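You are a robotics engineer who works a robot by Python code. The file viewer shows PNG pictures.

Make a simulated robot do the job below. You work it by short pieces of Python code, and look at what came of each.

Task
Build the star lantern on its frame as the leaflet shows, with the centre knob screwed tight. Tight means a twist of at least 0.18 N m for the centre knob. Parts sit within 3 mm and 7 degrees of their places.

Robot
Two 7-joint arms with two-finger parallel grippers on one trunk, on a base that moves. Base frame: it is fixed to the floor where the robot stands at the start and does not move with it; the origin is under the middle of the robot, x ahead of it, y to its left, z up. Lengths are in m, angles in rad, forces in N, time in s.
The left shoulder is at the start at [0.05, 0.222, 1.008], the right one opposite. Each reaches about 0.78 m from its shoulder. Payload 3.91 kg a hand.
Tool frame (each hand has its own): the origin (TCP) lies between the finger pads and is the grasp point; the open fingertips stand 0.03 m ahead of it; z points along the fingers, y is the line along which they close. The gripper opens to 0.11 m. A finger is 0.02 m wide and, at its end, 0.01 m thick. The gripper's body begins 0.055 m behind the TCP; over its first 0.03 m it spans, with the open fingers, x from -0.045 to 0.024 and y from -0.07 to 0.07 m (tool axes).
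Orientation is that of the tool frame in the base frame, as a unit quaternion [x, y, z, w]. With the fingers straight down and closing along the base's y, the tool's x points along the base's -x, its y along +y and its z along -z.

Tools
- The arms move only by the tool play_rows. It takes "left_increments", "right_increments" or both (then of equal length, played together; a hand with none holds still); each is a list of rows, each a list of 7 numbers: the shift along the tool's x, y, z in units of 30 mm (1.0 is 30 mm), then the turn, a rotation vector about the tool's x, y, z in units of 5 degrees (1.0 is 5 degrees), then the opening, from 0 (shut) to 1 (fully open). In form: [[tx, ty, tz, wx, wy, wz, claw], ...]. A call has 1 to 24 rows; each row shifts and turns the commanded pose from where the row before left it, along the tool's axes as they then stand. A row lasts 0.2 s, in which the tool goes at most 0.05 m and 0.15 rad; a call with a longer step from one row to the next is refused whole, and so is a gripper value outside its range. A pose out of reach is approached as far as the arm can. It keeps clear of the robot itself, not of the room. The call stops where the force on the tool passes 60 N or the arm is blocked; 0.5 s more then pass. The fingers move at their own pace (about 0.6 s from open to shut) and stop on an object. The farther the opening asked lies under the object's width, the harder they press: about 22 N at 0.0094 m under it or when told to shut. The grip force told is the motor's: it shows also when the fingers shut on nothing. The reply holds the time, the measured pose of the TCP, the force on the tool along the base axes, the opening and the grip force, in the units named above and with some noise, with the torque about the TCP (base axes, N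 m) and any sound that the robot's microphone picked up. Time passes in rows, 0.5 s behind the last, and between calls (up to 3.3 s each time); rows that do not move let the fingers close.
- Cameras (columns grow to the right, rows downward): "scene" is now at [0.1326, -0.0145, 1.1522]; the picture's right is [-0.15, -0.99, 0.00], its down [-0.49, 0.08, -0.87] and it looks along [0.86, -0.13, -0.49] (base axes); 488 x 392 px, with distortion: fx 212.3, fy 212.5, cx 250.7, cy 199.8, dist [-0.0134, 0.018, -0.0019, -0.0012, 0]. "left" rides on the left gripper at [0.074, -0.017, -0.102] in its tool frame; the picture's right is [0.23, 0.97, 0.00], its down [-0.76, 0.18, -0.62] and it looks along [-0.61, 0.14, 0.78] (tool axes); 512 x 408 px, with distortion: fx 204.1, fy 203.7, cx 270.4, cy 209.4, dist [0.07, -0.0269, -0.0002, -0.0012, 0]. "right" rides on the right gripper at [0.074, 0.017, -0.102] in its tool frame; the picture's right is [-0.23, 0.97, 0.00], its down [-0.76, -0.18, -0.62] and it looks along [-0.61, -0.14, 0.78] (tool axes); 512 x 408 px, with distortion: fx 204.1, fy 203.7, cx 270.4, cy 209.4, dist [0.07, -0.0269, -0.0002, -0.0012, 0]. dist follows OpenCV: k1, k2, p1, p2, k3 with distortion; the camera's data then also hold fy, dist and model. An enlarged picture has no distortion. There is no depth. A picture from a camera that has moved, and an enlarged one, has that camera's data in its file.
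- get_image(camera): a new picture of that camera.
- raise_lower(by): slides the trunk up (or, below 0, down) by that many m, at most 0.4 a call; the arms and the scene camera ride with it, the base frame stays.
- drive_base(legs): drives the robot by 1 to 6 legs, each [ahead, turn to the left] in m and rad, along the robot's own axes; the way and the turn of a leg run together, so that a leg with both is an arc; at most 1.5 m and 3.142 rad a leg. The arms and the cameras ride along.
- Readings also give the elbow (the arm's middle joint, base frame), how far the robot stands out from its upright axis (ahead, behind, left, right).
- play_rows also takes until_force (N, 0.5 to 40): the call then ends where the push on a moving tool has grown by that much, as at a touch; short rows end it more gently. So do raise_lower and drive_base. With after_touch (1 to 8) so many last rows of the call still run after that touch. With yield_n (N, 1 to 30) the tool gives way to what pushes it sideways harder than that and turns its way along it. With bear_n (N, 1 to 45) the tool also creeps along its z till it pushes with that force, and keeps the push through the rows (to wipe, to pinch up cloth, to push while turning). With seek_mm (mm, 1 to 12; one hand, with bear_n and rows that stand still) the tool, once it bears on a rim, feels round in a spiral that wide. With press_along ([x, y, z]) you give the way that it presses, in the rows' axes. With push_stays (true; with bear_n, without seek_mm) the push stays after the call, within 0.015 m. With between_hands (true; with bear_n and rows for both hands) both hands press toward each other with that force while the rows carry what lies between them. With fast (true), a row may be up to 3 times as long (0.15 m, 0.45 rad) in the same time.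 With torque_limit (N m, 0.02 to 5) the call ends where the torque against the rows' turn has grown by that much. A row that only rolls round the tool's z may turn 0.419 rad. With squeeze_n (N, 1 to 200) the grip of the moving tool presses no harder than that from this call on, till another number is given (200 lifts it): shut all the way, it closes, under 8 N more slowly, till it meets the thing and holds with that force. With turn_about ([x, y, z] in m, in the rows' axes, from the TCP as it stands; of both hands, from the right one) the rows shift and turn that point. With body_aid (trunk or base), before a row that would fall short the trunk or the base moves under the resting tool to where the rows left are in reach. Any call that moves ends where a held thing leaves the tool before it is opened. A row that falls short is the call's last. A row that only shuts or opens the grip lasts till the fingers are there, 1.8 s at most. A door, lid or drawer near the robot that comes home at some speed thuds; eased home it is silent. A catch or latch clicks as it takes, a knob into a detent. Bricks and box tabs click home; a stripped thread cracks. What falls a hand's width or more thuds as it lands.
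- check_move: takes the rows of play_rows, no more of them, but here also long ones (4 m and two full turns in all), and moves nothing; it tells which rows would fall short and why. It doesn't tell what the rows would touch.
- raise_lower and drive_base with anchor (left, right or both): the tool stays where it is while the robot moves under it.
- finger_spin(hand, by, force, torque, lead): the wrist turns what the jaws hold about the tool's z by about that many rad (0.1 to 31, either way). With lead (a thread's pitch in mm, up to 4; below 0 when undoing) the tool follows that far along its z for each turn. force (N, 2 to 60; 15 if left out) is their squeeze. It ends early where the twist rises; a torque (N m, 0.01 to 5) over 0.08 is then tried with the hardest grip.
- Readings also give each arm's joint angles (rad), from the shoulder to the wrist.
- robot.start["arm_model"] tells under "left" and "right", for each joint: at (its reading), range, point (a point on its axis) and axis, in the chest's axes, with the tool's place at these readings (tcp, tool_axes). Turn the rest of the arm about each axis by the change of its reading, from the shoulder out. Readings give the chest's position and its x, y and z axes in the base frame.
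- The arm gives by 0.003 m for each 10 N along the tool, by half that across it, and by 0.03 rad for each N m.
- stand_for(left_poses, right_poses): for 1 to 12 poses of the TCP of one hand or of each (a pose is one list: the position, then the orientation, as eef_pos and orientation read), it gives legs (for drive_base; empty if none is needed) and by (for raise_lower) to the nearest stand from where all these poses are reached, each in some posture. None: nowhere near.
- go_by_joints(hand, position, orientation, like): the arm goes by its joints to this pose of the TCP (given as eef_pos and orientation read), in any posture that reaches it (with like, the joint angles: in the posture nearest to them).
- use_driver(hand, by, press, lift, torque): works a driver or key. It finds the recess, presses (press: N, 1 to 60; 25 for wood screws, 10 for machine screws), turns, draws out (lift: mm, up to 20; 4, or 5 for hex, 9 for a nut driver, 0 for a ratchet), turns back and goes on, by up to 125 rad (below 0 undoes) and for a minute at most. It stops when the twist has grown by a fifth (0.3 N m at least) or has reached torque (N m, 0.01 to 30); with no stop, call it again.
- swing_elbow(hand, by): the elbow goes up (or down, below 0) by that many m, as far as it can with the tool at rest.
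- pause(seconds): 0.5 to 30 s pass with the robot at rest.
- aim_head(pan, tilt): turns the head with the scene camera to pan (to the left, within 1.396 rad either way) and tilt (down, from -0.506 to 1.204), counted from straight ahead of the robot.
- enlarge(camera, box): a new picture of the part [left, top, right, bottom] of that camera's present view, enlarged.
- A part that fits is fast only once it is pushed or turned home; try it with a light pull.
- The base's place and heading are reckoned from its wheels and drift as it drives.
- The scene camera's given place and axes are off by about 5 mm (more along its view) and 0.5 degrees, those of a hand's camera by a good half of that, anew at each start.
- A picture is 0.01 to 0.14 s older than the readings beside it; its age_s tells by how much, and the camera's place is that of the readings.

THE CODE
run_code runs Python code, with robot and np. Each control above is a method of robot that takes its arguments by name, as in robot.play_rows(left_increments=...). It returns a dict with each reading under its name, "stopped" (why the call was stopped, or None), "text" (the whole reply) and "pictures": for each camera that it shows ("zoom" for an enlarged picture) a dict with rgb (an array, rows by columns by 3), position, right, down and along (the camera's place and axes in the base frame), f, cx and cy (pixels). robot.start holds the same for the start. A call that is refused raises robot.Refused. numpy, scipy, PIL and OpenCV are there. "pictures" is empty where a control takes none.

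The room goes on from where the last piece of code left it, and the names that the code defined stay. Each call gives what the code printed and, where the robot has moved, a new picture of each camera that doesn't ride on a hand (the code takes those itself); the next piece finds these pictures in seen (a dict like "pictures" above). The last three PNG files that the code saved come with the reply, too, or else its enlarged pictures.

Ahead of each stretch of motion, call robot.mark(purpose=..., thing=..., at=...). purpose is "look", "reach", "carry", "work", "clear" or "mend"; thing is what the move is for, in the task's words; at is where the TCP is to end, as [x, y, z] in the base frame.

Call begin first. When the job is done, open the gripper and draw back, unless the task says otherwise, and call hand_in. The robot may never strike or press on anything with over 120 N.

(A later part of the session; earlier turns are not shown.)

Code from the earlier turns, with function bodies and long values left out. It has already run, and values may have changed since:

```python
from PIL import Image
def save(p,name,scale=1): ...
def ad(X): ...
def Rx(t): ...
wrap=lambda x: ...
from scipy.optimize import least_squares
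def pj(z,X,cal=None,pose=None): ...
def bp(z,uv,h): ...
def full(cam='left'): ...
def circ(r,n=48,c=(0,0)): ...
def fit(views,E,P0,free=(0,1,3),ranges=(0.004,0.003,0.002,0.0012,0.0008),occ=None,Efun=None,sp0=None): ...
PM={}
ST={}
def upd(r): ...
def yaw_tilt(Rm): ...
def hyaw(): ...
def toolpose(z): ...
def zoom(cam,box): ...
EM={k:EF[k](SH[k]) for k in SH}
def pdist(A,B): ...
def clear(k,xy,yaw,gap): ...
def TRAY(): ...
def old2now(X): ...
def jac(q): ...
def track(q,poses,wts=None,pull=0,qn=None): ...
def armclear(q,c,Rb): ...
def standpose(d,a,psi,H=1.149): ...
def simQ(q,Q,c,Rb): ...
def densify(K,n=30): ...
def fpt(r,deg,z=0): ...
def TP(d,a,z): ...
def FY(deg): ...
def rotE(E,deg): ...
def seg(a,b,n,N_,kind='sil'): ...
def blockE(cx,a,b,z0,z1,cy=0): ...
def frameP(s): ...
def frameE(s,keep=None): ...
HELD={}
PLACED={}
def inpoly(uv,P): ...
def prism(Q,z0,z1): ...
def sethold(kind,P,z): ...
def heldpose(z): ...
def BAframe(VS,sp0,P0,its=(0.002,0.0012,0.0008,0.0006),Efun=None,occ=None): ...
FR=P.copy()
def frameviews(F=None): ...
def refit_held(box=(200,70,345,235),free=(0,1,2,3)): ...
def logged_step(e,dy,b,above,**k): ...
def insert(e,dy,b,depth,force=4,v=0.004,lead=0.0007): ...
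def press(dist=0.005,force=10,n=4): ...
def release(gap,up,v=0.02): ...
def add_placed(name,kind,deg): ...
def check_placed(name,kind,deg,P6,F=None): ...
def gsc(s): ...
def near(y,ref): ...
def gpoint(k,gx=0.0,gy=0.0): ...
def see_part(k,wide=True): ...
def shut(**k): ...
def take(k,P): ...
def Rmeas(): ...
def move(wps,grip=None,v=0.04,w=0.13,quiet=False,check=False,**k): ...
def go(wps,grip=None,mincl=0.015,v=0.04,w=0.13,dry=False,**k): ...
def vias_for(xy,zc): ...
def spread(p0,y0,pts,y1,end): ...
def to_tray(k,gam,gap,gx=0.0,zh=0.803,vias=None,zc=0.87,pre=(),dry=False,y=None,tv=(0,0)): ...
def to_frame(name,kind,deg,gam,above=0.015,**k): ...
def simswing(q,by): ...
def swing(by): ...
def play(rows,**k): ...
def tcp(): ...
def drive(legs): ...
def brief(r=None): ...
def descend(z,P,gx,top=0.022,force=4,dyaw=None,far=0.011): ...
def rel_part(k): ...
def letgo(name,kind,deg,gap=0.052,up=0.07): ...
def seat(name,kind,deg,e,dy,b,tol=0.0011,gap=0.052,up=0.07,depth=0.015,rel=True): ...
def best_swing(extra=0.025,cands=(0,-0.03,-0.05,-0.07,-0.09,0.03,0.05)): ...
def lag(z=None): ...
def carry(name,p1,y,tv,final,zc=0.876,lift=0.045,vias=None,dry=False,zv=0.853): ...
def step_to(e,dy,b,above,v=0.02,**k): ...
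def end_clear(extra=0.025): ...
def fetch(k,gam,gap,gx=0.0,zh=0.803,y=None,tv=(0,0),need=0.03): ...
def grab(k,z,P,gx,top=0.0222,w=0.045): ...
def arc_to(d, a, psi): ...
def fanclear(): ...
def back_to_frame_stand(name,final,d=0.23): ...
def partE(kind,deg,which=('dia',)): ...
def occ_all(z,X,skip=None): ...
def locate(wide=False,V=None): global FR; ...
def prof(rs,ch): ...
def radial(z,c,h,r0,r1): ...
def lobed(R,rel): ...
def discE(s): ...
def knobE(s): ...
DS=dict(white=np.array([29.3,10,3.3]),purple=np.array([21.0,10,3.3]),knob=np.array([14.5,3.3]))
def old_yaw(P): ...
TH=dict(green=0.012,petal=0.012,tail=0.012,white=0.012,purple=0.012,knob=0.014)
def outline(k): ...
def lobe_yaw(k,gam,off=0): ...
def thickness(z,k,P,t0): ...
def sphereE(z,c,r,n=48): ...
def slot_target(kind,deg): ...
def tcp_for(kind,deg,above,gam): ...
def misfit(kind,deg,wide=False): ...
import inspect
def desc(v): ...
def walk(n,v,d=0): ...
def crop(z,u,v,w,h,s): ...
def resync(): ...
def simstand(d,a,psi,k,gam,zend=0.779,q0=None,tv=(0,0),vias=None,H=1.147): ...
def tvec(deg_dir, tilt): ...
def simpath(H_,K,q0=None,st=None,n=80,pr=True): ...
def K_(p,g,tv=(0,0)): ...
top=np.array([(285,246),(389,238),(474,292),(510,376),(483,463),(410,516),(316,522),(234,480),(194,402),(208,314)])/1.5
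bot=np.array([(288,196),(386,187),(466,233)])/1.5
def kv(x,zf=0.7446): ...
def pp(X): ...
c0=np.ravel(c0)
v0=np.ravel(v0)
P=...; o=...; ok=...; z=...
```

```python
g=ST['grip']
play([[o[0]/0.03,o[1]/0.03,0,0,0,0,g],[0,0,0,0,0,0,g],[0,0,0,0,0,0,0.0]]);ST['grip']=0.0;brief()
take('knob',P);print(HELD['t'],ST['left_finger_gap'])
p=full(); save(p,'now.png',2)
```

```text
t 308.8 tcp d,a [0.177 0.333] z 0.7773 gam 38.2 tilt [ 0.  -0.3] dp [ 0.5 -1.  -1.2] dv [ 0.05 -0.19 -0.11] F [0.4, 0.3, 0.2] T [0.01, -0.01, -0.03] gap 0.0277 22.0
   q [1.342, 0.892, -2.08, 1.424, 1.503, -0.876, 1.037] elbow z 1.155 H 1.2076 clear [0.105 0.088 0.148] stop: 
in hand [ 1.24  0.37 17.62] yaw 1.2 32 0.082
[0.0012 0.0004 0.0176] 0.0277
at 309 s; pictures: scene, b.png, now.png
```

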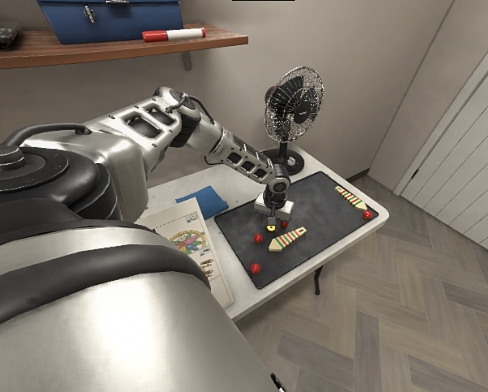

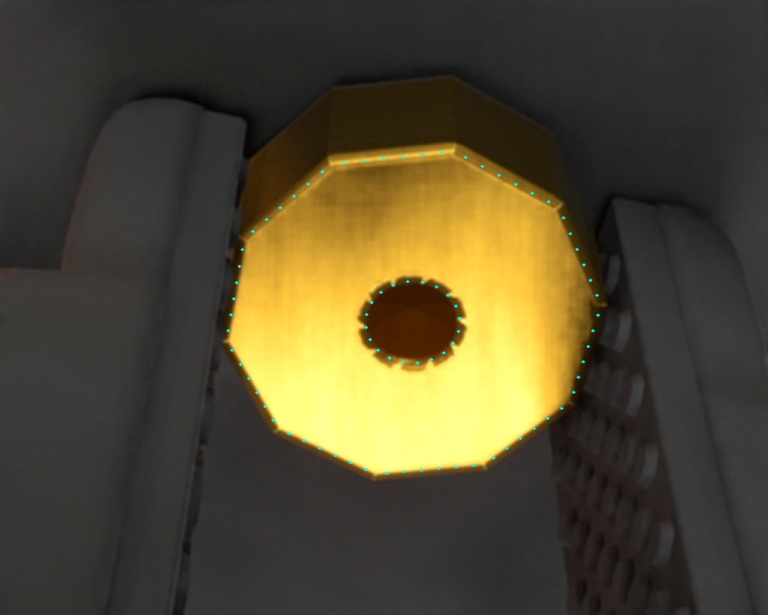

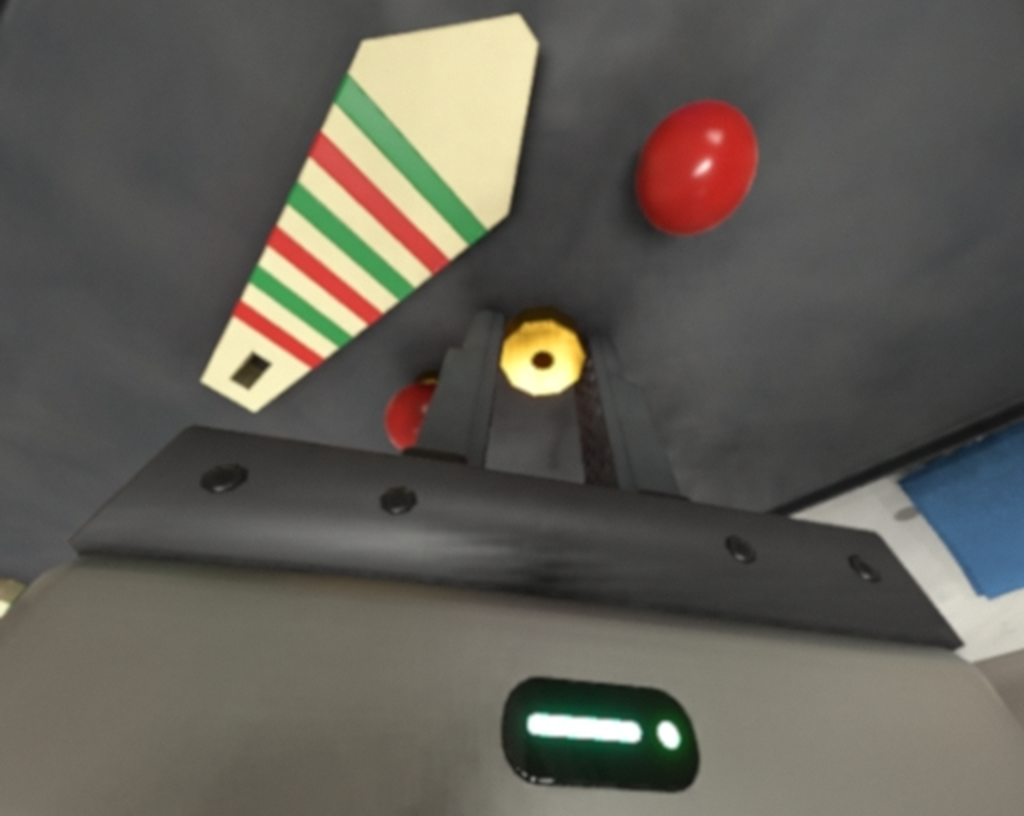

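```python
F_=full()
zt=zoom('left',(90,0,290,215))
res=fit([zt],EM['tail'],PM['t1'].copy(),free=(0,1,3),ranges=(0.012,0.008,0.004,0.002))
print(type(res), res if not isinstance(res,tuple) else [r_ if np.size(r_)<10 else type(r_) for r_ in res])
zs=[]
for box in[(238,212,308,268),(330,180,390,228),(250,170,310,218)]:
    zs.append(zoom('scene',box))
im=Image.new('RGB',(1024,820))
for i,v in enumerate(zs): im.paste(Image.fromarray(v['rgb'].astype('uint8')),((i%2)*512,(i//2)*410))
im.save('a.png')
zb5=zoom('left',(170,165,250,240));zb2=zoom('left',(305,40,395,125))
im=Image.new('RGB',(1024,410))
for i,v in enumerate([zb5,zb2]): im.paste(Image.fromarray(v['rgb'].astype('uint8')),((i%2)*512,0))
im.save('b.png')
```

```text
35,  36,  37,  38,  39,  40,  41,  42,  43,  44,  45,  46,  47,  48,  49,  50,  51,  52,  53,  54,  55,  56,  57,  58,  59,  60,  61,  62,  63,
        64,  65,  66,  67,  68,  69,  70,  71,  72,  73,  74,  75,  76,  77,  78,  79,  80,  81,  82,  83,  84,  85,  86,  87,  88,  89,  90,  91,  92,  93,  94,  95,
        96,  97,  98,  99, 100, 101, 102, 103, 104, 105, 106, 107, 108, 109, 110, 111, 112, 113, 114, 115, 116, 117, 118, 119, 120, 121, 122, 123, 124, 125, 126, 127,
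       128, 129, 130, 131, 132]), array([[382.5973,  13.0367],
       [369.5298,  15.3406],
       [356.5311,  17.6624],
       [343.5994,  19.9953],
       [330.7254,  22.2888],
       [317.9076,  24.5376],
       [305.1563,  26.8022],
       [292.4714,  29.0844],
       [279.842 ,  31.3257],
       [267.2696,  33.5367],
       [254.7458,  35.6726],
       [242.307 ,  37.9419],
       [236.7334,  43.7294],
       [230.2008,  57.7792],
       [225.4499,  72.1461],
       [218.948 ,  85.149 ],
       [211.0089,  96.9634],
       [205.1578, 109.3143],
       [199.2513, 121.1873],
       [192.6199, 132.2792],
       [187.3217, 143.6024],
       [183.0244, 155.0142],
       [177.8167, 165.6079],
       [171.9704, 175.5306],
       [167.3368, 185.6913],
       [163.1534, 195.7358],
       [158.6503, 205.3053],
       [153.4643, 214.2373],
       [148.7994, 223.125 ],
       [145.4607, 232.3687],
       [141.3689, 240.9749],
       [137.2748, 249.3165],
       [132.7132, 257.1784],
       [128.9926, 265.2019],
       [125.6795, 273.1865],
       [122.0667, 280.799 ],
       [117.6184, 287.7885],
       [114.0968, 295.0139],
       [111.4621, 302.4631],
       [108.266 , 309.4437],
       [104.9865, 316.1931],
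       [101.7352, 322.7715],
       [ 98.5814, 329.2186],
       [ 95.6411, 335.596 ],
       [ 92.6359, 341.775 ],
       [ 89.6536, 347.8032],
       [ 86.7477, 353.7116],
       [ 84.0364, 359.5621],
       [ 85.4359, 363.9393],
       [ 92.1158, 367.9812],
       [ 98.7085, 371.9432],
       [105.2019, 375.85  ],
       [111.603 , 379.6949],
       [117.92  , 383.4692],
       [124.1064, 387.2545],
       [130.2605, 390.892 ],
       [134.803 , 390.3863],
       [139.8504, 386.3854],
       [144.9692, 382.3155],
       [150.1853, 378.2052],
       [155.4701, 374.0148],
       [160.7843, 369.6911],
       [166.2746, 365.4144],
       [171.7687, 360.9638],
       [177.4135, 356.5198],
       [183.1537, 352.0083],
       [189.266 , 347.7723],
       [195.207 , 343.1247],
       [200.7831, 337.8171],
       [206.9146, 333.0007],
       [213.3576, 328.3636],
       [219.6458, 323.3149],
       [225.7971, 317.8713],
       [232.3623, 312.719 ],
       [239.0678, 307.5083],
       [246.0706, 302.4301],
       [252.8053, 296.7677],
       [259.5938, 290.9191],
       [266.7231, 285.2375],
       [274.1397, 279.6487],
       [281.5385, 273.7622],
       [288.9039, 267.5504],
       [296.5669, 261.4211],
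       [304.6246, 255.4881],
       [312.6367, 249.1897],
       [320.5248, 242.4185],
       [328.7932, 235.7984],
       [337.364 , 229.2222],
       [346.1636, 222.587 ],
       [354.9288, 215.5521],
       [363.6673, 208.1162],
       [372.7431, 200.725 ],
       [376.6471, 195.3104],
       [378.9039, 183.9132],
       [381.146 , 172.1288],
       [383.4629, 159.9549],
       [385.7932, 147.3596],
       [388.3149, 134.3546],
       [390.7892, 120.8718],
       [393.3721, 106.9155],
       [396.1734,  92.4797],
       [399.0384,  77.5067],
       [401.9096,  61.955 ],
       [404.7716,  45.7884],
       [403.4214,  35.7406],
       [397.2626,  26.4659],
       [390.9444,  17.0078],
       [146.5423, 343.7314],
       [142.0823, 340.8677],
       [137.5759, 337.9723],
       [133.2203, 334.7494],
       [129.9832, 333.5316],
       [127.5354, 336.7086],
       [125.196 , 339.9168],
       [122.7903, 343.0181],
       [120.4911, 346.1508],
       [118.1189, 349.1729],
       [115.6442, 352.0617],
       [113.252 , 354.9655],
       [110.8573, 357.8171],
       [111.736 , 361.5066],
       [116.1734, 364.181 ],
       [120.5276, 366.8901],
       [124.806 , 369.6235],
       [128.8766, 369.0946],
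       [131.2419, 366.3031],
       [133.5505, 363.4143],
       [135.9029, 360.5124],
       [138.3391, 357.6306],
       [140.748 , 354.674 ],
       [143.2043, 351.705 ],
       [145.7125, 348.7266],
       [148.3876, 345.8351]]), array([[-0.1741, -0.9847],
       [-0.1741, -0.9847],
       [-0.1741, -0.9847],
       [-0.1741, -0.9847],
       [-0.1741, -0.9847],
       [-0.1741, -0.9847],
       [-0.1741, -0.9847],
       [-0.1741, -0.9847],
       [-0.1741, -0.9847],
       [-0.1741, -0.9847],
       [-0.1741, -0.9847],
       [-0.1741, -0.9847],
       [-0.9005, -0.4349],
       [-0.9005, -0.4349],
       [-0.9005, -0.4349],
       [-0.9005, -0.4349],
       [-0.9005, -0.4349],
       [-0.9005, -0.4349],
       [-0.9005, -0.4349],
       [-0.9005, -0.4349],
       [-0.9005, -0.4349],
       [-0.9005, -0.4349],
       [-0.9005, -0.4349],
       [-0.9005, -0.4349],
       [-0.9005, -0.4349],
       [-0.9005, -0.4349],
       [-0.9005, -0.4349],
       [-0.9005, -0.4349],
       [-0.9005, -0.4349],
       [-0.9005, -0.4349],
       [-0.9005, -0.4349],
       [-0.9005, -0.4349],
       [-0.9005, -0.4349],
       [-0.9005, -0.4349],
       [-0.9005, -0.4349],
       [-0.9005, -0.4349],
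       [-0.9005, -0.4349],
       [-0.9005, -0.4349],
       [-0.9005, -0.4349],
       [-0.9005, -0.4349],
       [-0.9005, -0.4349],
       [-0.9005, -0.4349],
       [-0.9005, -0.4349],
       [-0.9005, -0.4349],
       [-0.9005, -0.4349],
       [-0.9005, -0.4349],
       [-0.9005, -0.4349],
       [-0.9005, -0.4349],
       [-0.5163,  0.8564],
       [-0.5163,  0.8564],
       [-0.5163,  0.8564],
       [-0.5163,  0.8564],
       [-0.5163,  0.8564],
       [-0.5163,  0.8564],
       [-0.5163,  0.8564],
       [-0.5163,  0.8564],
       [ 0.6229,  0.7823],
       [ 0.6229,  0.7823],
       [ 0.6229,  0.7823],
       [ 0.6229,  0.7823],
       [ 0.6229,  0.7823],
       [ 0.6229,  0.7823],
       [ 0.6229,  0.7823],
       [ 0.6229,  0.7823],
       [ 0.6229,  0.7823],
       [ 0.6229,  0.7823],
       [ 0.6229,  0.7823],
       [ 0.6229,  0.7823],
       [ 0.6229,  0.7823],
       [ 0.6229,  0.7823],
       [ 0.6229,  0.7823],
       [ 0.6229,  0.7823],
       [ 0.6229,  0.7823],
       [ 0.6229,  0.7823],
       [ 0.6229,  0.7823],
       [ 0.6229,  0.7823],
       [ 0.6229,  0.7823],
       [ 0.6229,  0.7823],
       [ 0.6229,  0.7823],
       [ 0.6229,  0.7823],
       [ 0.6229,  0.7823],
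       [ 0.6229,  0.7823],
       [ 0.6229,  0.7823],
       [ 0.6229,  0.7823],
       [ 0.6229,  0.7823],
       [ 0.6229,  0.7823],
       [ 0.6229,  0.7823],
       [ 0.6229,  0.7823],
       [ 0.6229,  0.7823],
       [ 0.6229,  0.7823],
       [ 0.6229,  0.7823],
       [ 0.6229,  0.7823],
       [ 0.9829,  0.1841],
       [ 0.9829,  0.1841],
       [ 0.9829,  0.1841],
       [ 0.9829,  0.1841],
       [ 0.9829,  0.1841],
       [ 0.9829,  0.1841],
       [ 0.9829,  0.1841],
       [ 0.9829,  0.1841],
       [ 0.9829,  0.1841],
       [ 0.9829,  0.1841],
       [ 0.9829,  0.1841],
       [ 0.9829,  0.1841],
       [ 0.8317, -0.5552],
       [ 0.8317, -0.5552],
       [ 0.8317, -0.5552],
       [ 0.5573, -0.8303],
       [ 0.5573, -0.8303],
       [ 0.5573, -0.8303],
       [ 0.5573, -0.8303],
       [-0.7822, -0.623 ],
       [-0.7822, -0.623 ],
       [-0.7822, -0.623 ],
       [-0.7822, -0.623 ],
       [-0.7822, -0.623 ],
       [-0.7822, -0.623 ],
       [-0.7822, -0.623 ],
       [-0.7822, -0.623 ],
       [-0.7822, -0.623 ],
       [-0.529 ,  0.8486],
       [-0.529 ,  0.8486],
       [-0.529 ,  0.8486],
       [-0.529 ,  0.8486],
       [ 0.7635,  0.6458],
       [ 0.7635,  0.6458],
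       [ 0.7635,  0.6458],
       [ 0.7635,  0.6458],
       [ 0.7635,  0.6458],
       [ 0.7635,  0.6458],
       [ 0.7635,  0.6458],
       [ 0.7635,  0.6458],
       [ 0.7635,  0.6458]]))], 'sp': array([], dtype=float64)}]
at 309 s; pictures: a.png, b.png
```

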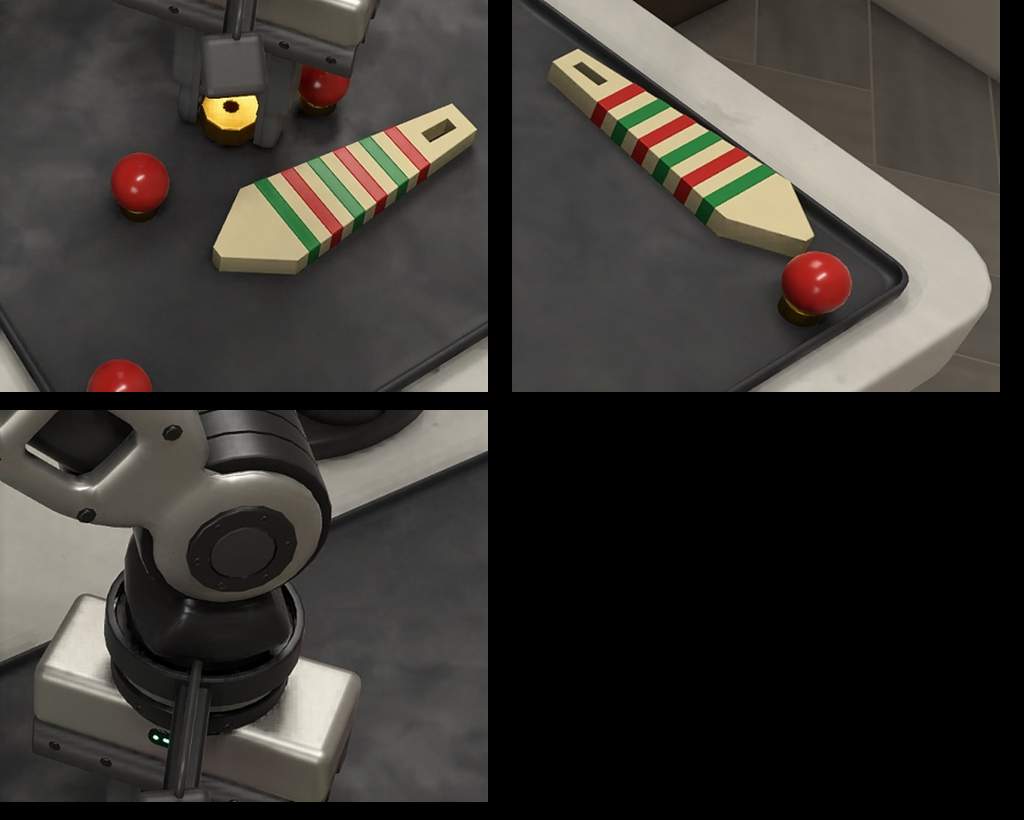

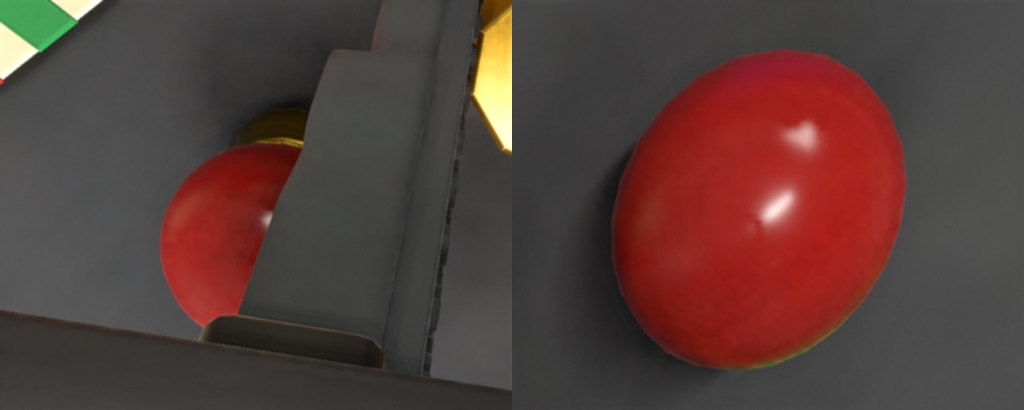

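```python
Pt1,inf=fit([zt],EM['tail'],res[0],free=(0,1,2,3),ranges=(0.002,0.001,0.0008))
print(Pt1,inf['n'],inf['rms'],ad(Pt1[:3])[::-1],'was',PM['t1'],list(inf.keys()))
zk=zoom('left',(241,147,301,201));save(zk,'a.png',2)
print(toolpose(zk)[0],toolpose(zt)[0])
```

```text
[ 0.8002 -0.1213  0.7571  0.5912] 132 0.071 [0.115 0.255] was [ 0.8029 -0.1172  0.7563  0.5903] ['n', 'tot', 'rms', 'M', 'sp']
[ 0.8985 -0.1297  0.777 ] [ 0.8985 -0.1297  0.777 ]
at 309 s; pictures: a.png
```

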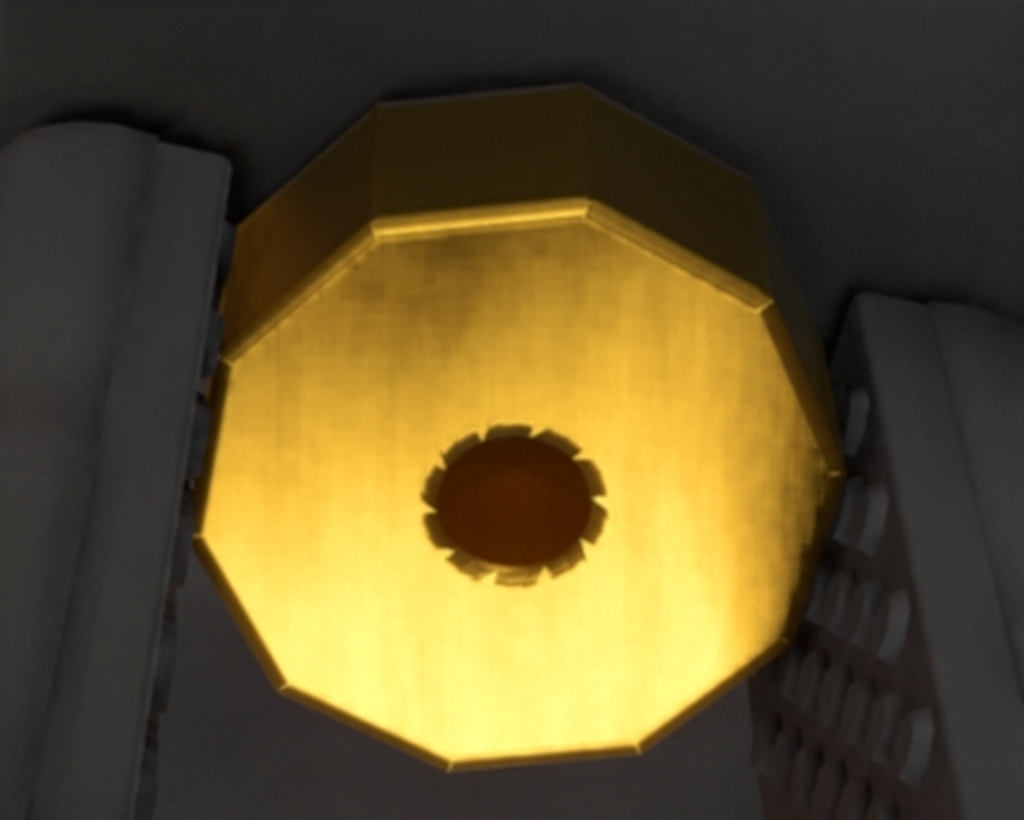

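```python
z=zk
top=np.array([(372,224),(588,198),(773,303),(846,474),(791,644),(640,753),(449,773),(279,691),(193,541),(221,360)])/2-0.25
bot=np.array([(378,103),(580,82),(753,180)])/2-0.25
zf=Pt1[2]-0.012+0.0004   # bottom chamfer
c0=np.ravel(bp(z,top.mean(0),0.758));v0=np.ravel(bp(z,top[0],0.758))
sol=least_squares(lambda x:np.r_[(pp(kv(x,zf)[0])-top).ravel(),(pp(kv(x,zf)[1])-bot).ravel()],[c0[0],c0[1],np.arctan2(*(v0-c0)[1::-1]),0.0143,0.013],x_scale=[1e-3,1e-3,.01,1e-3,1e-3])
print(sol.x*[1,1,57.3,1000,1000],np.sqrt((sol.fun**2).mean()))
pt,Rt_=toolpose(z);ck=np.r_[sol.x[:2],zf+sol.x[4]+0.0004];tk=Rt_.T@(ck-pt);print('in tool',tk*1000,'thick',(ck[2]-zf+0.0004)*1000)
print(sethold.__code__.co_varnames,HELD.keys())
```

```text
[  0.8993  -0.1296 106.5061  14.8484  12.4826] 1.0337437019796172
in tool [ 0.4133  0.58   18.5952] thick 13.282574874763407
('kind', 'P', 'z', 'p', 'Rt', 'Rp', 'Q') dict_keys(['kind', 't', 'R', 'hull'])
at 309 s; pictures: none, as the robot has not moved
```

```python
HELD['t']=np.array([0.0006,0.0003,0.0186]);TH['knob']=0.0131
RH0=refit_held.__defaults__;refit_held.__defaults__=(RH0[0],(0,1,3))
refit_held()
sh_=Pt1[:2]-PM['t1'][:2];PM['t1'][:]=Pt1;print('map shift',sh_)
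print(slot_target('knob',216))
to_frame('knob','knob',216,216,above=0.010,lift=0.05,dry=True)
for x in ST['Qd'][::4]: print(np.round(ad(x[:3])[::-1],3),round(x[2],3),round(np.degrees(x[3]-FY(0)),1))
```

```text
held [ 0.6  0.3 18.6] chg [0. 0. 0.] n 39 rms 0.085
map shift [-0.0027 -0.0041]
(array([0.   , 0.   , 0.059]), 216)
sim rows 22 w 0.17 cl [0.106 0.089 0.11 ] err 0.0000 q [ 1.66  2.36 -2.16  1.2   1.72 -1.07  2.34] marg 0.19 step 0.05 elz 1.179 | every row is in reach
[0.176 0.333] 0.778 38.2
[0.182 0.332] 0.819 39.4
[0.219 0.327] 0.861 48.0
[0.263 0.329] 0.875 60.4
[0.284 0.356] 0.876 72.8
[0.306 0.392] 0.876 85.2
[0.329 0.434] 0.876 97.7
[0.352 0.479] 0.876 110.1
[0.374 0.524] 0.876 122.5
[0.394 0.567] 0.876 134.9
[0.409 0.606] 0.876 147.4
[0.417 0.639] 0.877 159.8
[0.421 0.671] 0.877 172.2
[0.424 0.705] 0.878 184.6
[0.425 0.744] 0.879 197.1
[0.426 0.798] 0.88 208.8
[0.431 0.867] 0.876 214.4
[0.433 0.891] 0.851 214.8
at 309 s; pictures: scene, 1193_zoom.png
```

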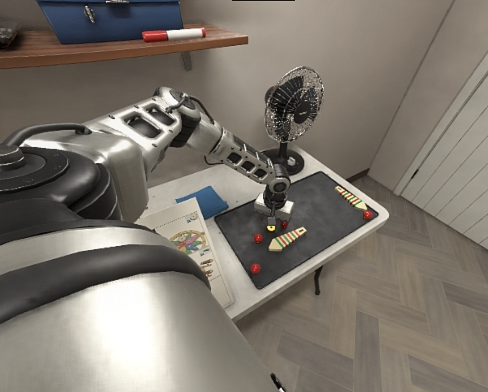

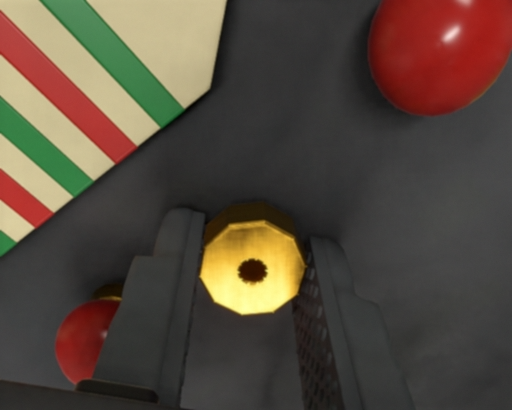

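```python
to_frame('centre knob' if False else 'knob','knob',216,216,above=0.010,lift=0.052)
e,dy,b=misfit('knob',216,wide=True);print(e*1000,np.degrees(dy),b,FR)
p=full(); save(p,'now.png',2)
z=zoom('left',(235,140,315,215)); save(z,'h1.png',2)
```

```text
sim rows 22 w 0.17 cl [0.106 0.089 0.11 ] err 0.0000 q [ 1.66  2.36 -2.16  1.2   1.72 -1.07  2.34] marg 0.19 step 0.05 elz 1.179 | every row is in reach
t 313.7 tcp d,a [0.434 0.887] z 0.8505 gam 214.8 tilt [ 0.3 -0.1] dp [-2.3 -2.7 -0.9] dv [ 0.16 -0.25 -0.2 ] F [0.5, 0.2, -0.6] T [-0.02, 0.01, -0.02] gap 0.0277 21.6
   q [1.651, 2.339, -2.183, 1.19, 1.735, -1.042, 2.344] elbow z 1.1837 H 1.2112 clear [0.126 0.112 0.149] stop: 
   end error [-0.9 -1.1 -0.4]
held [ 0.6  0.3 18.6] chg [0. 0. 0.] n 32 rms 0.131
frame moved [ 0.6  1.7 -0. ] yaw -0.00 tilt [-0.07 -0.18] n 637 / 697 rms 0.195
to go (part axes, mm) [ 4.24 -0.8  -9.  ] yaw 0.00 part tilt [ 0.18 -0.23]
[ 3.086   3.0107 -8.9959] 0.0 [ 1.5018 -0.0293  0.8187] [ 1.5049 -0.0263  0.7507 -2.5977]
at 314 s; pictures: scene, now.png, h1.png
```

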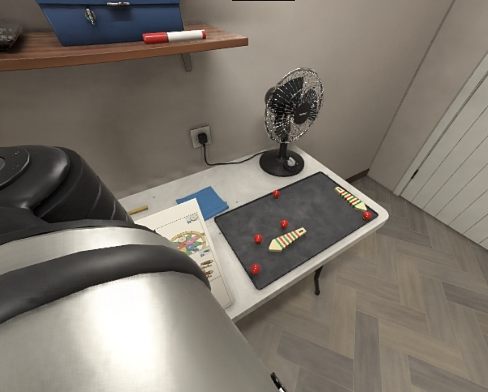

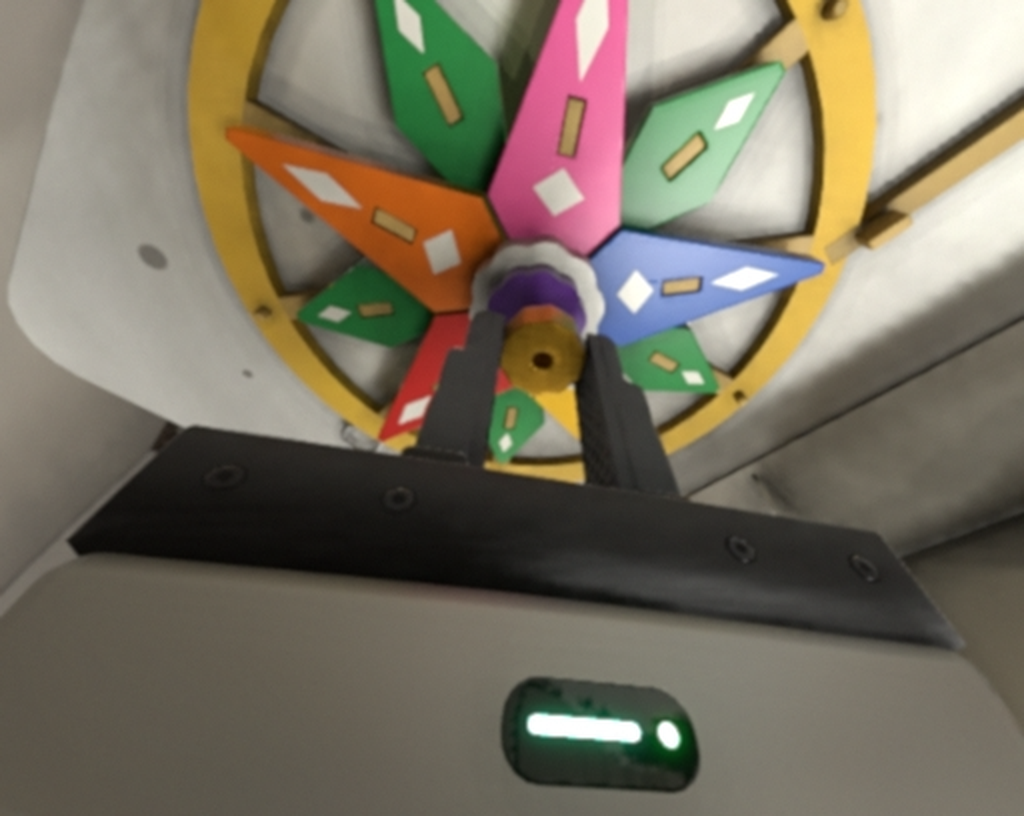

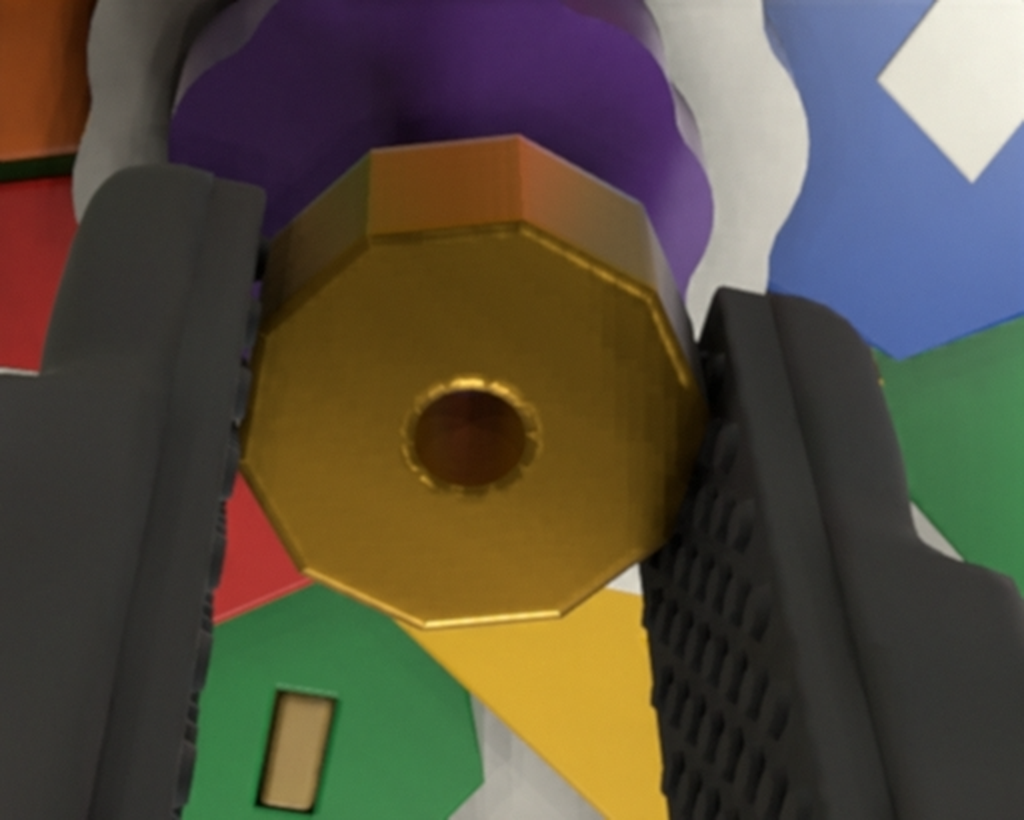

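```python
def intool(zz,uv,zt):
    pt,Rt_=toolpose(zz);a_=np.ravel(bp(zz,np.array(uv,float),pt[2]-zt));return Rt_.T@(a_-pt)*1000
print(intool(zk,(514/2-.25,505/2-.25),0.0186),intool(z,(471/2-.25,434/2-.25),0.0186))
step_to(e,dy,b,0.0025)
e,dy,b=misfit('knob',216);print(e*1000,np.degrees(dy),b,FR)
```

```text
[ 0.6558  0.4676 18.6012] [ 1.0168  0.4748 18.5953]
t 314.5 tcp d,a [0.433 0.892] z 0.8447 gam 214.7 tilt [0.3 0. ] dp [-0.9 -0.7  0.3] dv [ 0.08 -0.11 -0.17] F [-0.6, 0.3, 0.5] T [0.02, 0.01, -0.02] gap 0.0277 22.0
   q [1.672, 2.34, -2.203, 1.166, 1.735, -1.035, 2.325] elbow z 1.1777 H 1.2112 clear [0.122 0.107 0.148] stop: 
held [ 0.6  0.3 18.6] chg [0. 0. 0.] n 30 rms 0.185
frame moved [ 1.1 -0.8  0.6] yaw 0.18 tilt [-0.16 -0.11] n 627 / 679 rms 0.197
to go (part axes, mm) [-0.45  0.57 -3.05] yaw 0.00 part tilt [ 0.04 -0.16]
[-0.7197 -0.0628 -3.0485] 0.0 [ 1.5067 -0.027   0.8134] [ 1.506  -0.0271  0.7513 -2.5946]
at 314 s; pictures: scene, 1211_zoom.png, 1212_zoom.png, 1213_zoom.png
```

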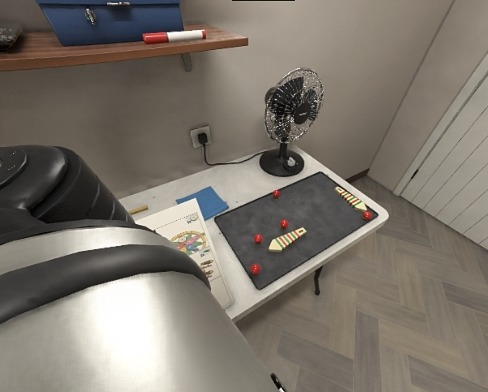

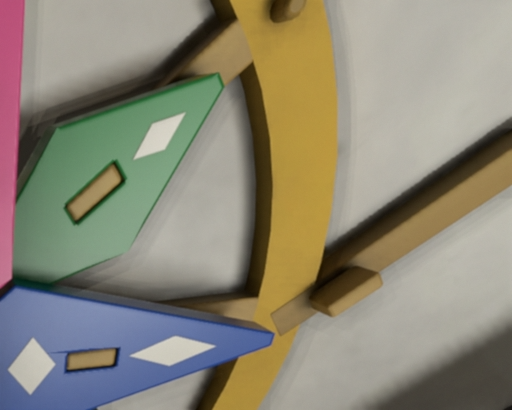

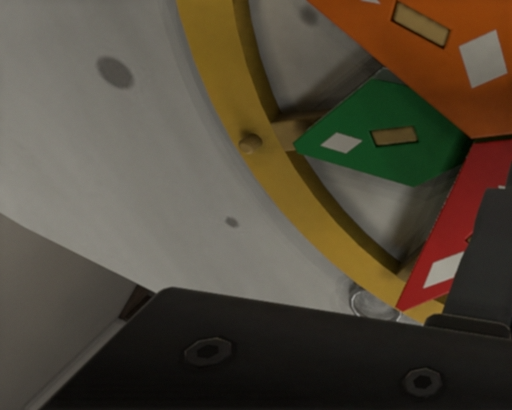

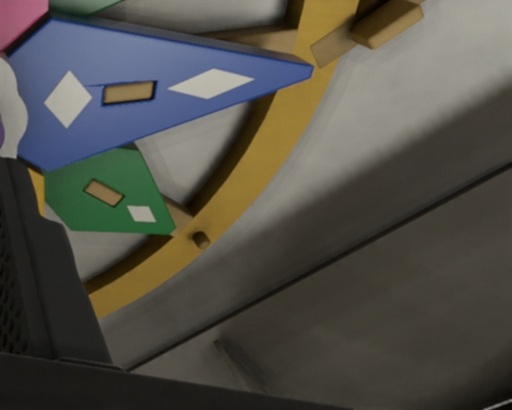

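```python
p0=tcp()[0]
robot.mark(purpose='work',thing='centre knob',at=[float(x) for x in p0+e-[0,0,0.011]])
r=insert(e,dy,b,0.006,force=4,v=0.002)
e,dy,b=misfit('knob',216);print(e*1000,np.degrees(dy),b,FR)
z=zoom('left',(235,140,315,215)); save(z,'h1.png',2)
print(r['text'][:900])
```

```text
t 315.5 tcp d,a [0.433 0.891] z 0.842 gam 214.5 tilt [ 0.3 -0.1] dp [-1.  -1.2  0. ] dv [ 0.13 -0.19 -0.14] F [-0.1, 0.7, 0.1] T [0.0, 0.0, 0.0] gap 0.0277 22.4
   q [1.679, 2.339, -2.211, 1.166, 1.733, -1.03, 2.327] elbow z 1.1776 H 1.2112 clear [0.12  0.106 0.147] stop: stopped in row 3 (left hand): the force on the tool changed by as much as w
held [ 0.6  0.3 18.6] chg [0. 0. 0.] n 30 rms 0.234
frame moved [-0.9  1.6 -1.4] yaw 0.00 tilt [-0.05 -0.21] n 624 / 678 rms 0.2
to go (part axes, mm) [-0.12 -0.67 -0.07] yaw 0.00 part tilt [ 0.17 -0.28]
[ 0.6258 -0.2667 -0.0653] 0.0 [ 1.5044 -0.0252  0.809 ] [ 1.5051 -0.0255  0.7499 -2.5946]
clock: 315.5
left_eef_pos: [1.5047, -0.0273, 0.842]
left_orientation: [-0.543, 0.84, 0.002, 0.002]
left_ft_force: [-0.1, 0.7, 0.1]
left_torque: [0.0, 0.0, 0.0]
left_finger_gap: 0.0277
left_gripper_force: 22.4
left_joint angles: [1.679, 2.339, -2.211, 1.166, 1.733, -1.03, 2.327]
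left_elbow: [1.3942, 0.1936, 1.1776]
right_eef_pos: [0.6182, 0.2355, 1.2191]
right_orientation: [0.927, 0.375, 0.0, 0.0]
right_ft_force: [0.3, 0.5, 0.1]
right_torque: [-0.01, -0.03, 0.01]
right_finger_gap: 0.1098
right_gripper_force: 0.1
right_joint angles: [1.808, 0.562, -1.192, 1.77, -1.244, 2.012, -1.82]
right_elbow: [0.5088, 0.4677, 1.2799]
left joints allow a turn about the tool's z of: [5.236, -0.698]
trunk travel left (down, up): [-0.453, 0.029]
robot x, y, heading: [0.9776, 0.4159, -2.375]
stands out: [0.43, 0.293, 0.752, 0.433]
chest position: [0.9775, 0.4162, 1.2112]
chest axes: [[-0.7184, -0.6956, 0.0],
at 316 s; pictures: scene, h1.png
```

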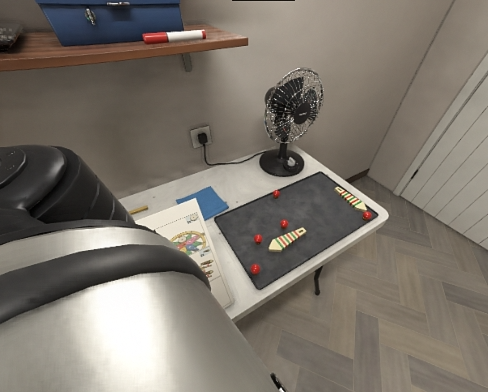

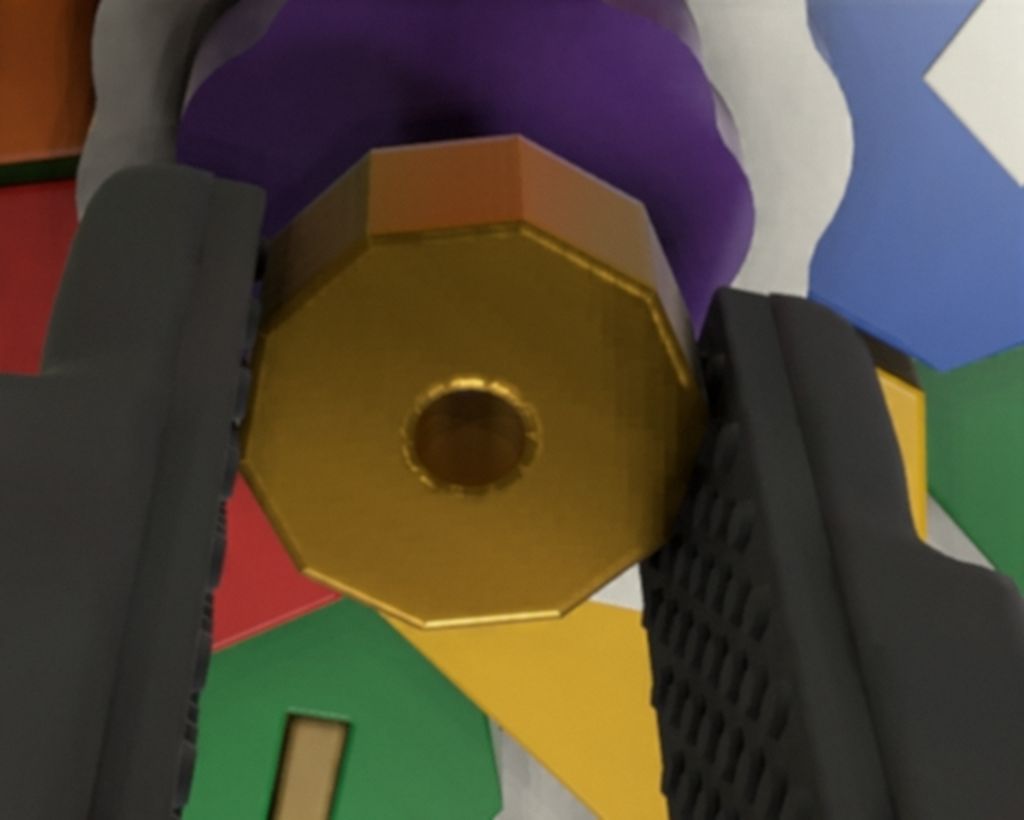

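```python
p,Rt=tcp();dl=Rt.T@np.r_[e[:2],0]/0.03
u5=np.radians(5)
rows=[[dl[0],dl[1],0,0,0,0,0.0],[0,0,0,0,0,0.08/u5,0.0],[0,0,0,0,0,0.16/u5,0.0]]+[[0,0,0,0,0,0.26/u5,0.0]]*17+[[0,0,0,0,0,0.16/u5,0.0],[0,0,0,0,0,0.08/u5,0.0]]
tot=sum(r_[5] for r_ in rows)*u5;print(tot)
y_before=hyaw()
r=robot.play_rows(left_increments=[[float(x) for x in r_] for r_ in rows],bear_n=5,torque_limit=0.15,turn_about=[0.0009,0.0004,0.0]);upd(r)
print(r['stopped']);print(r['text'][:700])
def resync(guess=None):
    Rm_=Rmeas();y_,_=yaw_tilt(Rm_);g_=ST['yawc'] if guess is None else guess
    ST['yawc']=g_+wrap(y_-g_);ST['pc']=np.array(ST['left_eef_pos']);ST['Rc']=Rm_
resync(y_before-(tot if not r['stopped'] else tot/2));brief()
e,dy,b=misfit('knob',-66,wide=True);print(e*1000,np.degrees(dy),b,FR)
p=full(); save(p,'now.png',2)
z=zoom('left',(235,140,315,215)); save(z,'h1.png',2)
```

```text
4.9
None
clock: 320.5
left_eef_pos: [1.5039, -0.0262, 0.8324]
left_orientation: [0.954, -0.301, -0.002, -0.001]
left_ft_force: [-0.6, 0.5, 4.9]
left_torque: [0.02, -0.04, 0.05]
left_finger_gap: 0.0274
left_gripper_force: 22.0
left_joint angles: [1.806, 2.382, -2.178, 1.141, 1.597, -1.105, -2.576]
left_elbow: [1.3881, 0.2009, 1.1525]
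right_eef_pos: [0.6178, 0.2358, 1.2191]
right_orientation: [0.927, 0.375, 0.0, 0.0]
right_ft_force: [-0.1, -0.3, -0.5]
right_torque: [0.01, 0.05, 0.01]
right_finger_gap: 0.1098
right_gripper_force: 0.0
right_joint angles: [1.808, 0.562, -1.192, 1.77, -1.244, 2.012, -1.82]
right_elbow: [0.5088, 0.4677, 1.2799]
left joints allow a turn about the tool's z of: [0.349, -5.585]
t 320.5 tcp d,a [0.431 0.891] z 0.8324 gam -66.4 tilt [0.2 0.2] dp [-1.  -1.2  0. ] dv [ 0.13 -0.19 -0.14] F [-0.6, 0.5, 4.9] T [0.02, -0.04, 0.05] gap 0.0274 22.0
   q [1.806, 2.382, -2.178, 1.141, 1.597, -1.105, -2.576] elbow z 1.1525 H 1.2112 clear [0.095 0.085 0.164] stop: 
held [ 0.6  0.3 18.6] chg [0. 0. 0.] n 35 rms 0.123
frame moved [ 0.1 -0.5  0.2] yaw -1.08 tilt [0.07 0.07] n 583 / 622 rms 0.143
to go (part axes, mm) [-1.66 -0.38  9.07] yaw 0.00 part tilt [0.42 0.07]
[ 1.5973 -0.5791  9.0729] 0.0 [ 1.5036 -0.0254  0.8001] [ 1.5052 -0.0259  0.7502 -2.6134]
at 321 s; pictures: scene, now.png, h1.png
```

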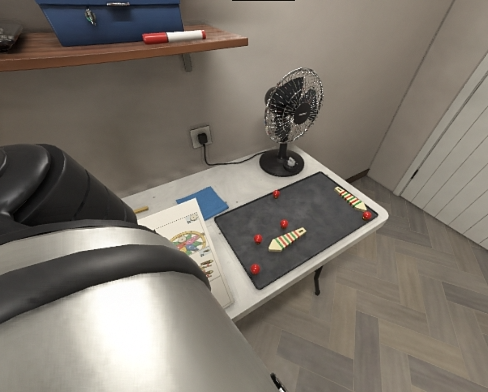

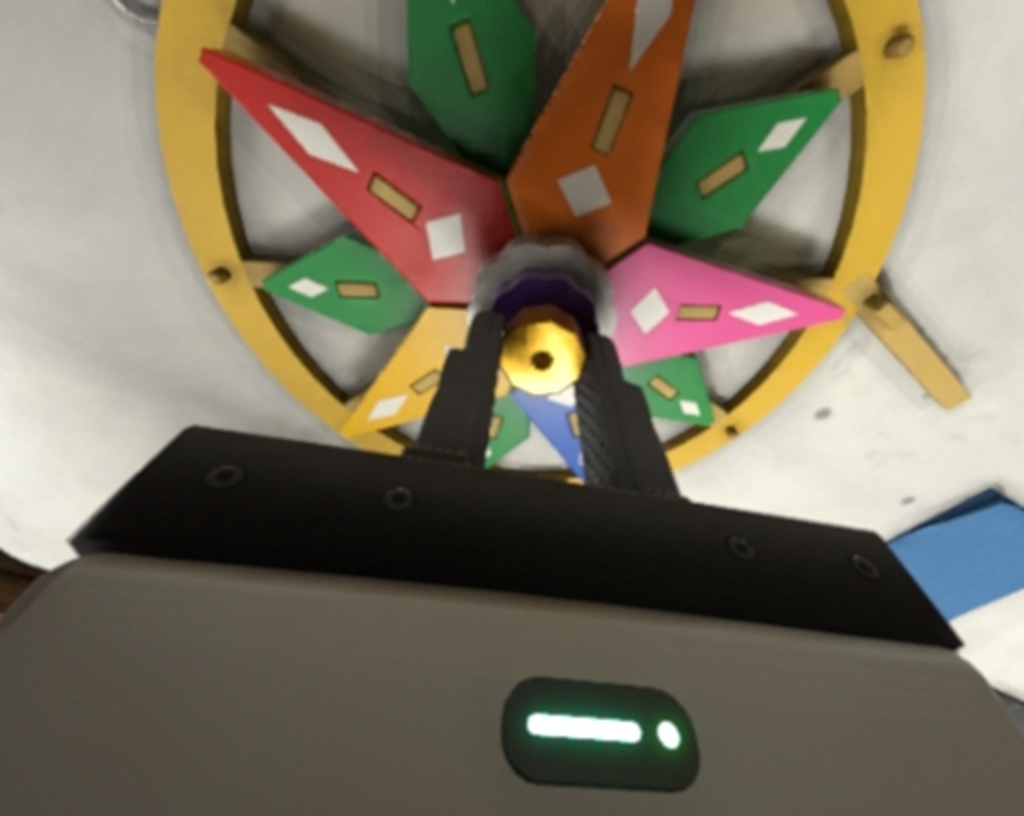

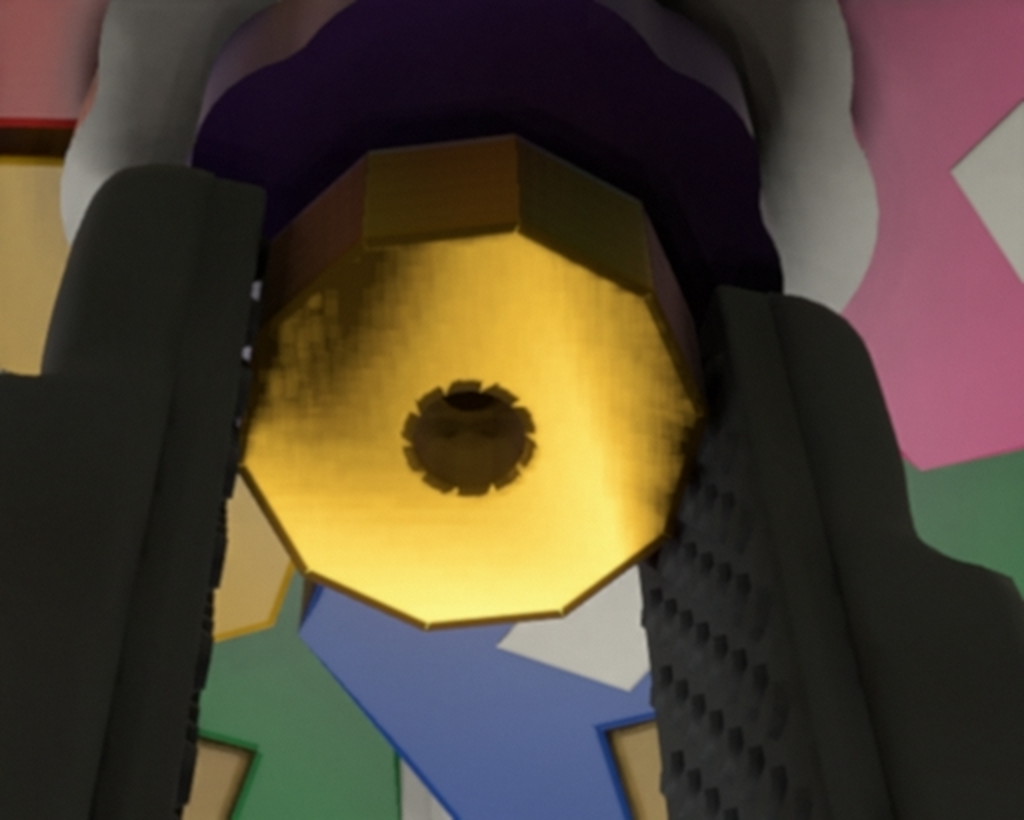

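```python
def backstroke(deg,dx=0.0,dy_=0.0,dz=0.0,gap=0.040):
    g=gap/0.11;a=np.radians(deg);n=int(np.ceil((a-0.5)/0.41));st=[0.1,0.15]+[(a-0.5)/n]*n+[0.25]
    rows=[[0,0,0,0,0,0,g],[dx/0.03,dy_/0.03,dz/0.03,0,0,-st[0]/u5,g]]+[[0,0,0,0,0,-s_/u5,g] for s_ in st[1:]]
    y0=hyaw();r=robot.play_rows(left_increments=[[float(x) for x in r_] for r_ in rows]);upd(r);ST['grip']=g;resync(y0+a);brief();print(r['stopped']);return r
def axis_in_tool(wide=True):
    locate(wide);z_=ST['last'][0];pt,Rt_=toolpose(z_);o=Rt_.T@(np.r_[FR[:2],FR[2]+0.059]-pt);print('post top in tool',(o*1000).round(2),'frame yaw',round(np.degrees(FR[3]),2));return o
HELD.clear();PLACED['knob']=prism(circ(0.015,c=FR[:2]),FR[2]+0.063,FR[2]+0.047)
backstroke(288,dx=0.0015,dy_=0.0,dz=-0.0025)
o=axis_in_tool()
z=zoom('left',(235,140,315,215)); save(z,'h1.png',2)
```

```text
t 324.4 tcp d,a [0.434 0.893] z 0.8323 gam 223.1 tilt [0.  0.3] dp [-1.  -1.2  0. ] dv [ 0.13 -0.19 -0.14] F [-0.1, -0.3, 0.9] T [-0.01, -0.02, 0.01] gap 0.0404 0.1
   q [1.723, 2.34, -2.222, 1.136, 1.719, -1.04, 2.44] elbow z 1.1669 H 1.2086 clear [0.109 0.098 0.149] stop: 
None
frame moved [ 1.7 -0.1  0.1] yaw 0.25 tilt [ 0.06 -0.06] n 520 / 568 rms 0.184
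post top in tool [ 3.72 -1.02 22.5 ] frame yaw -149.48
at 324 s; pictures: scene, h1.png
```

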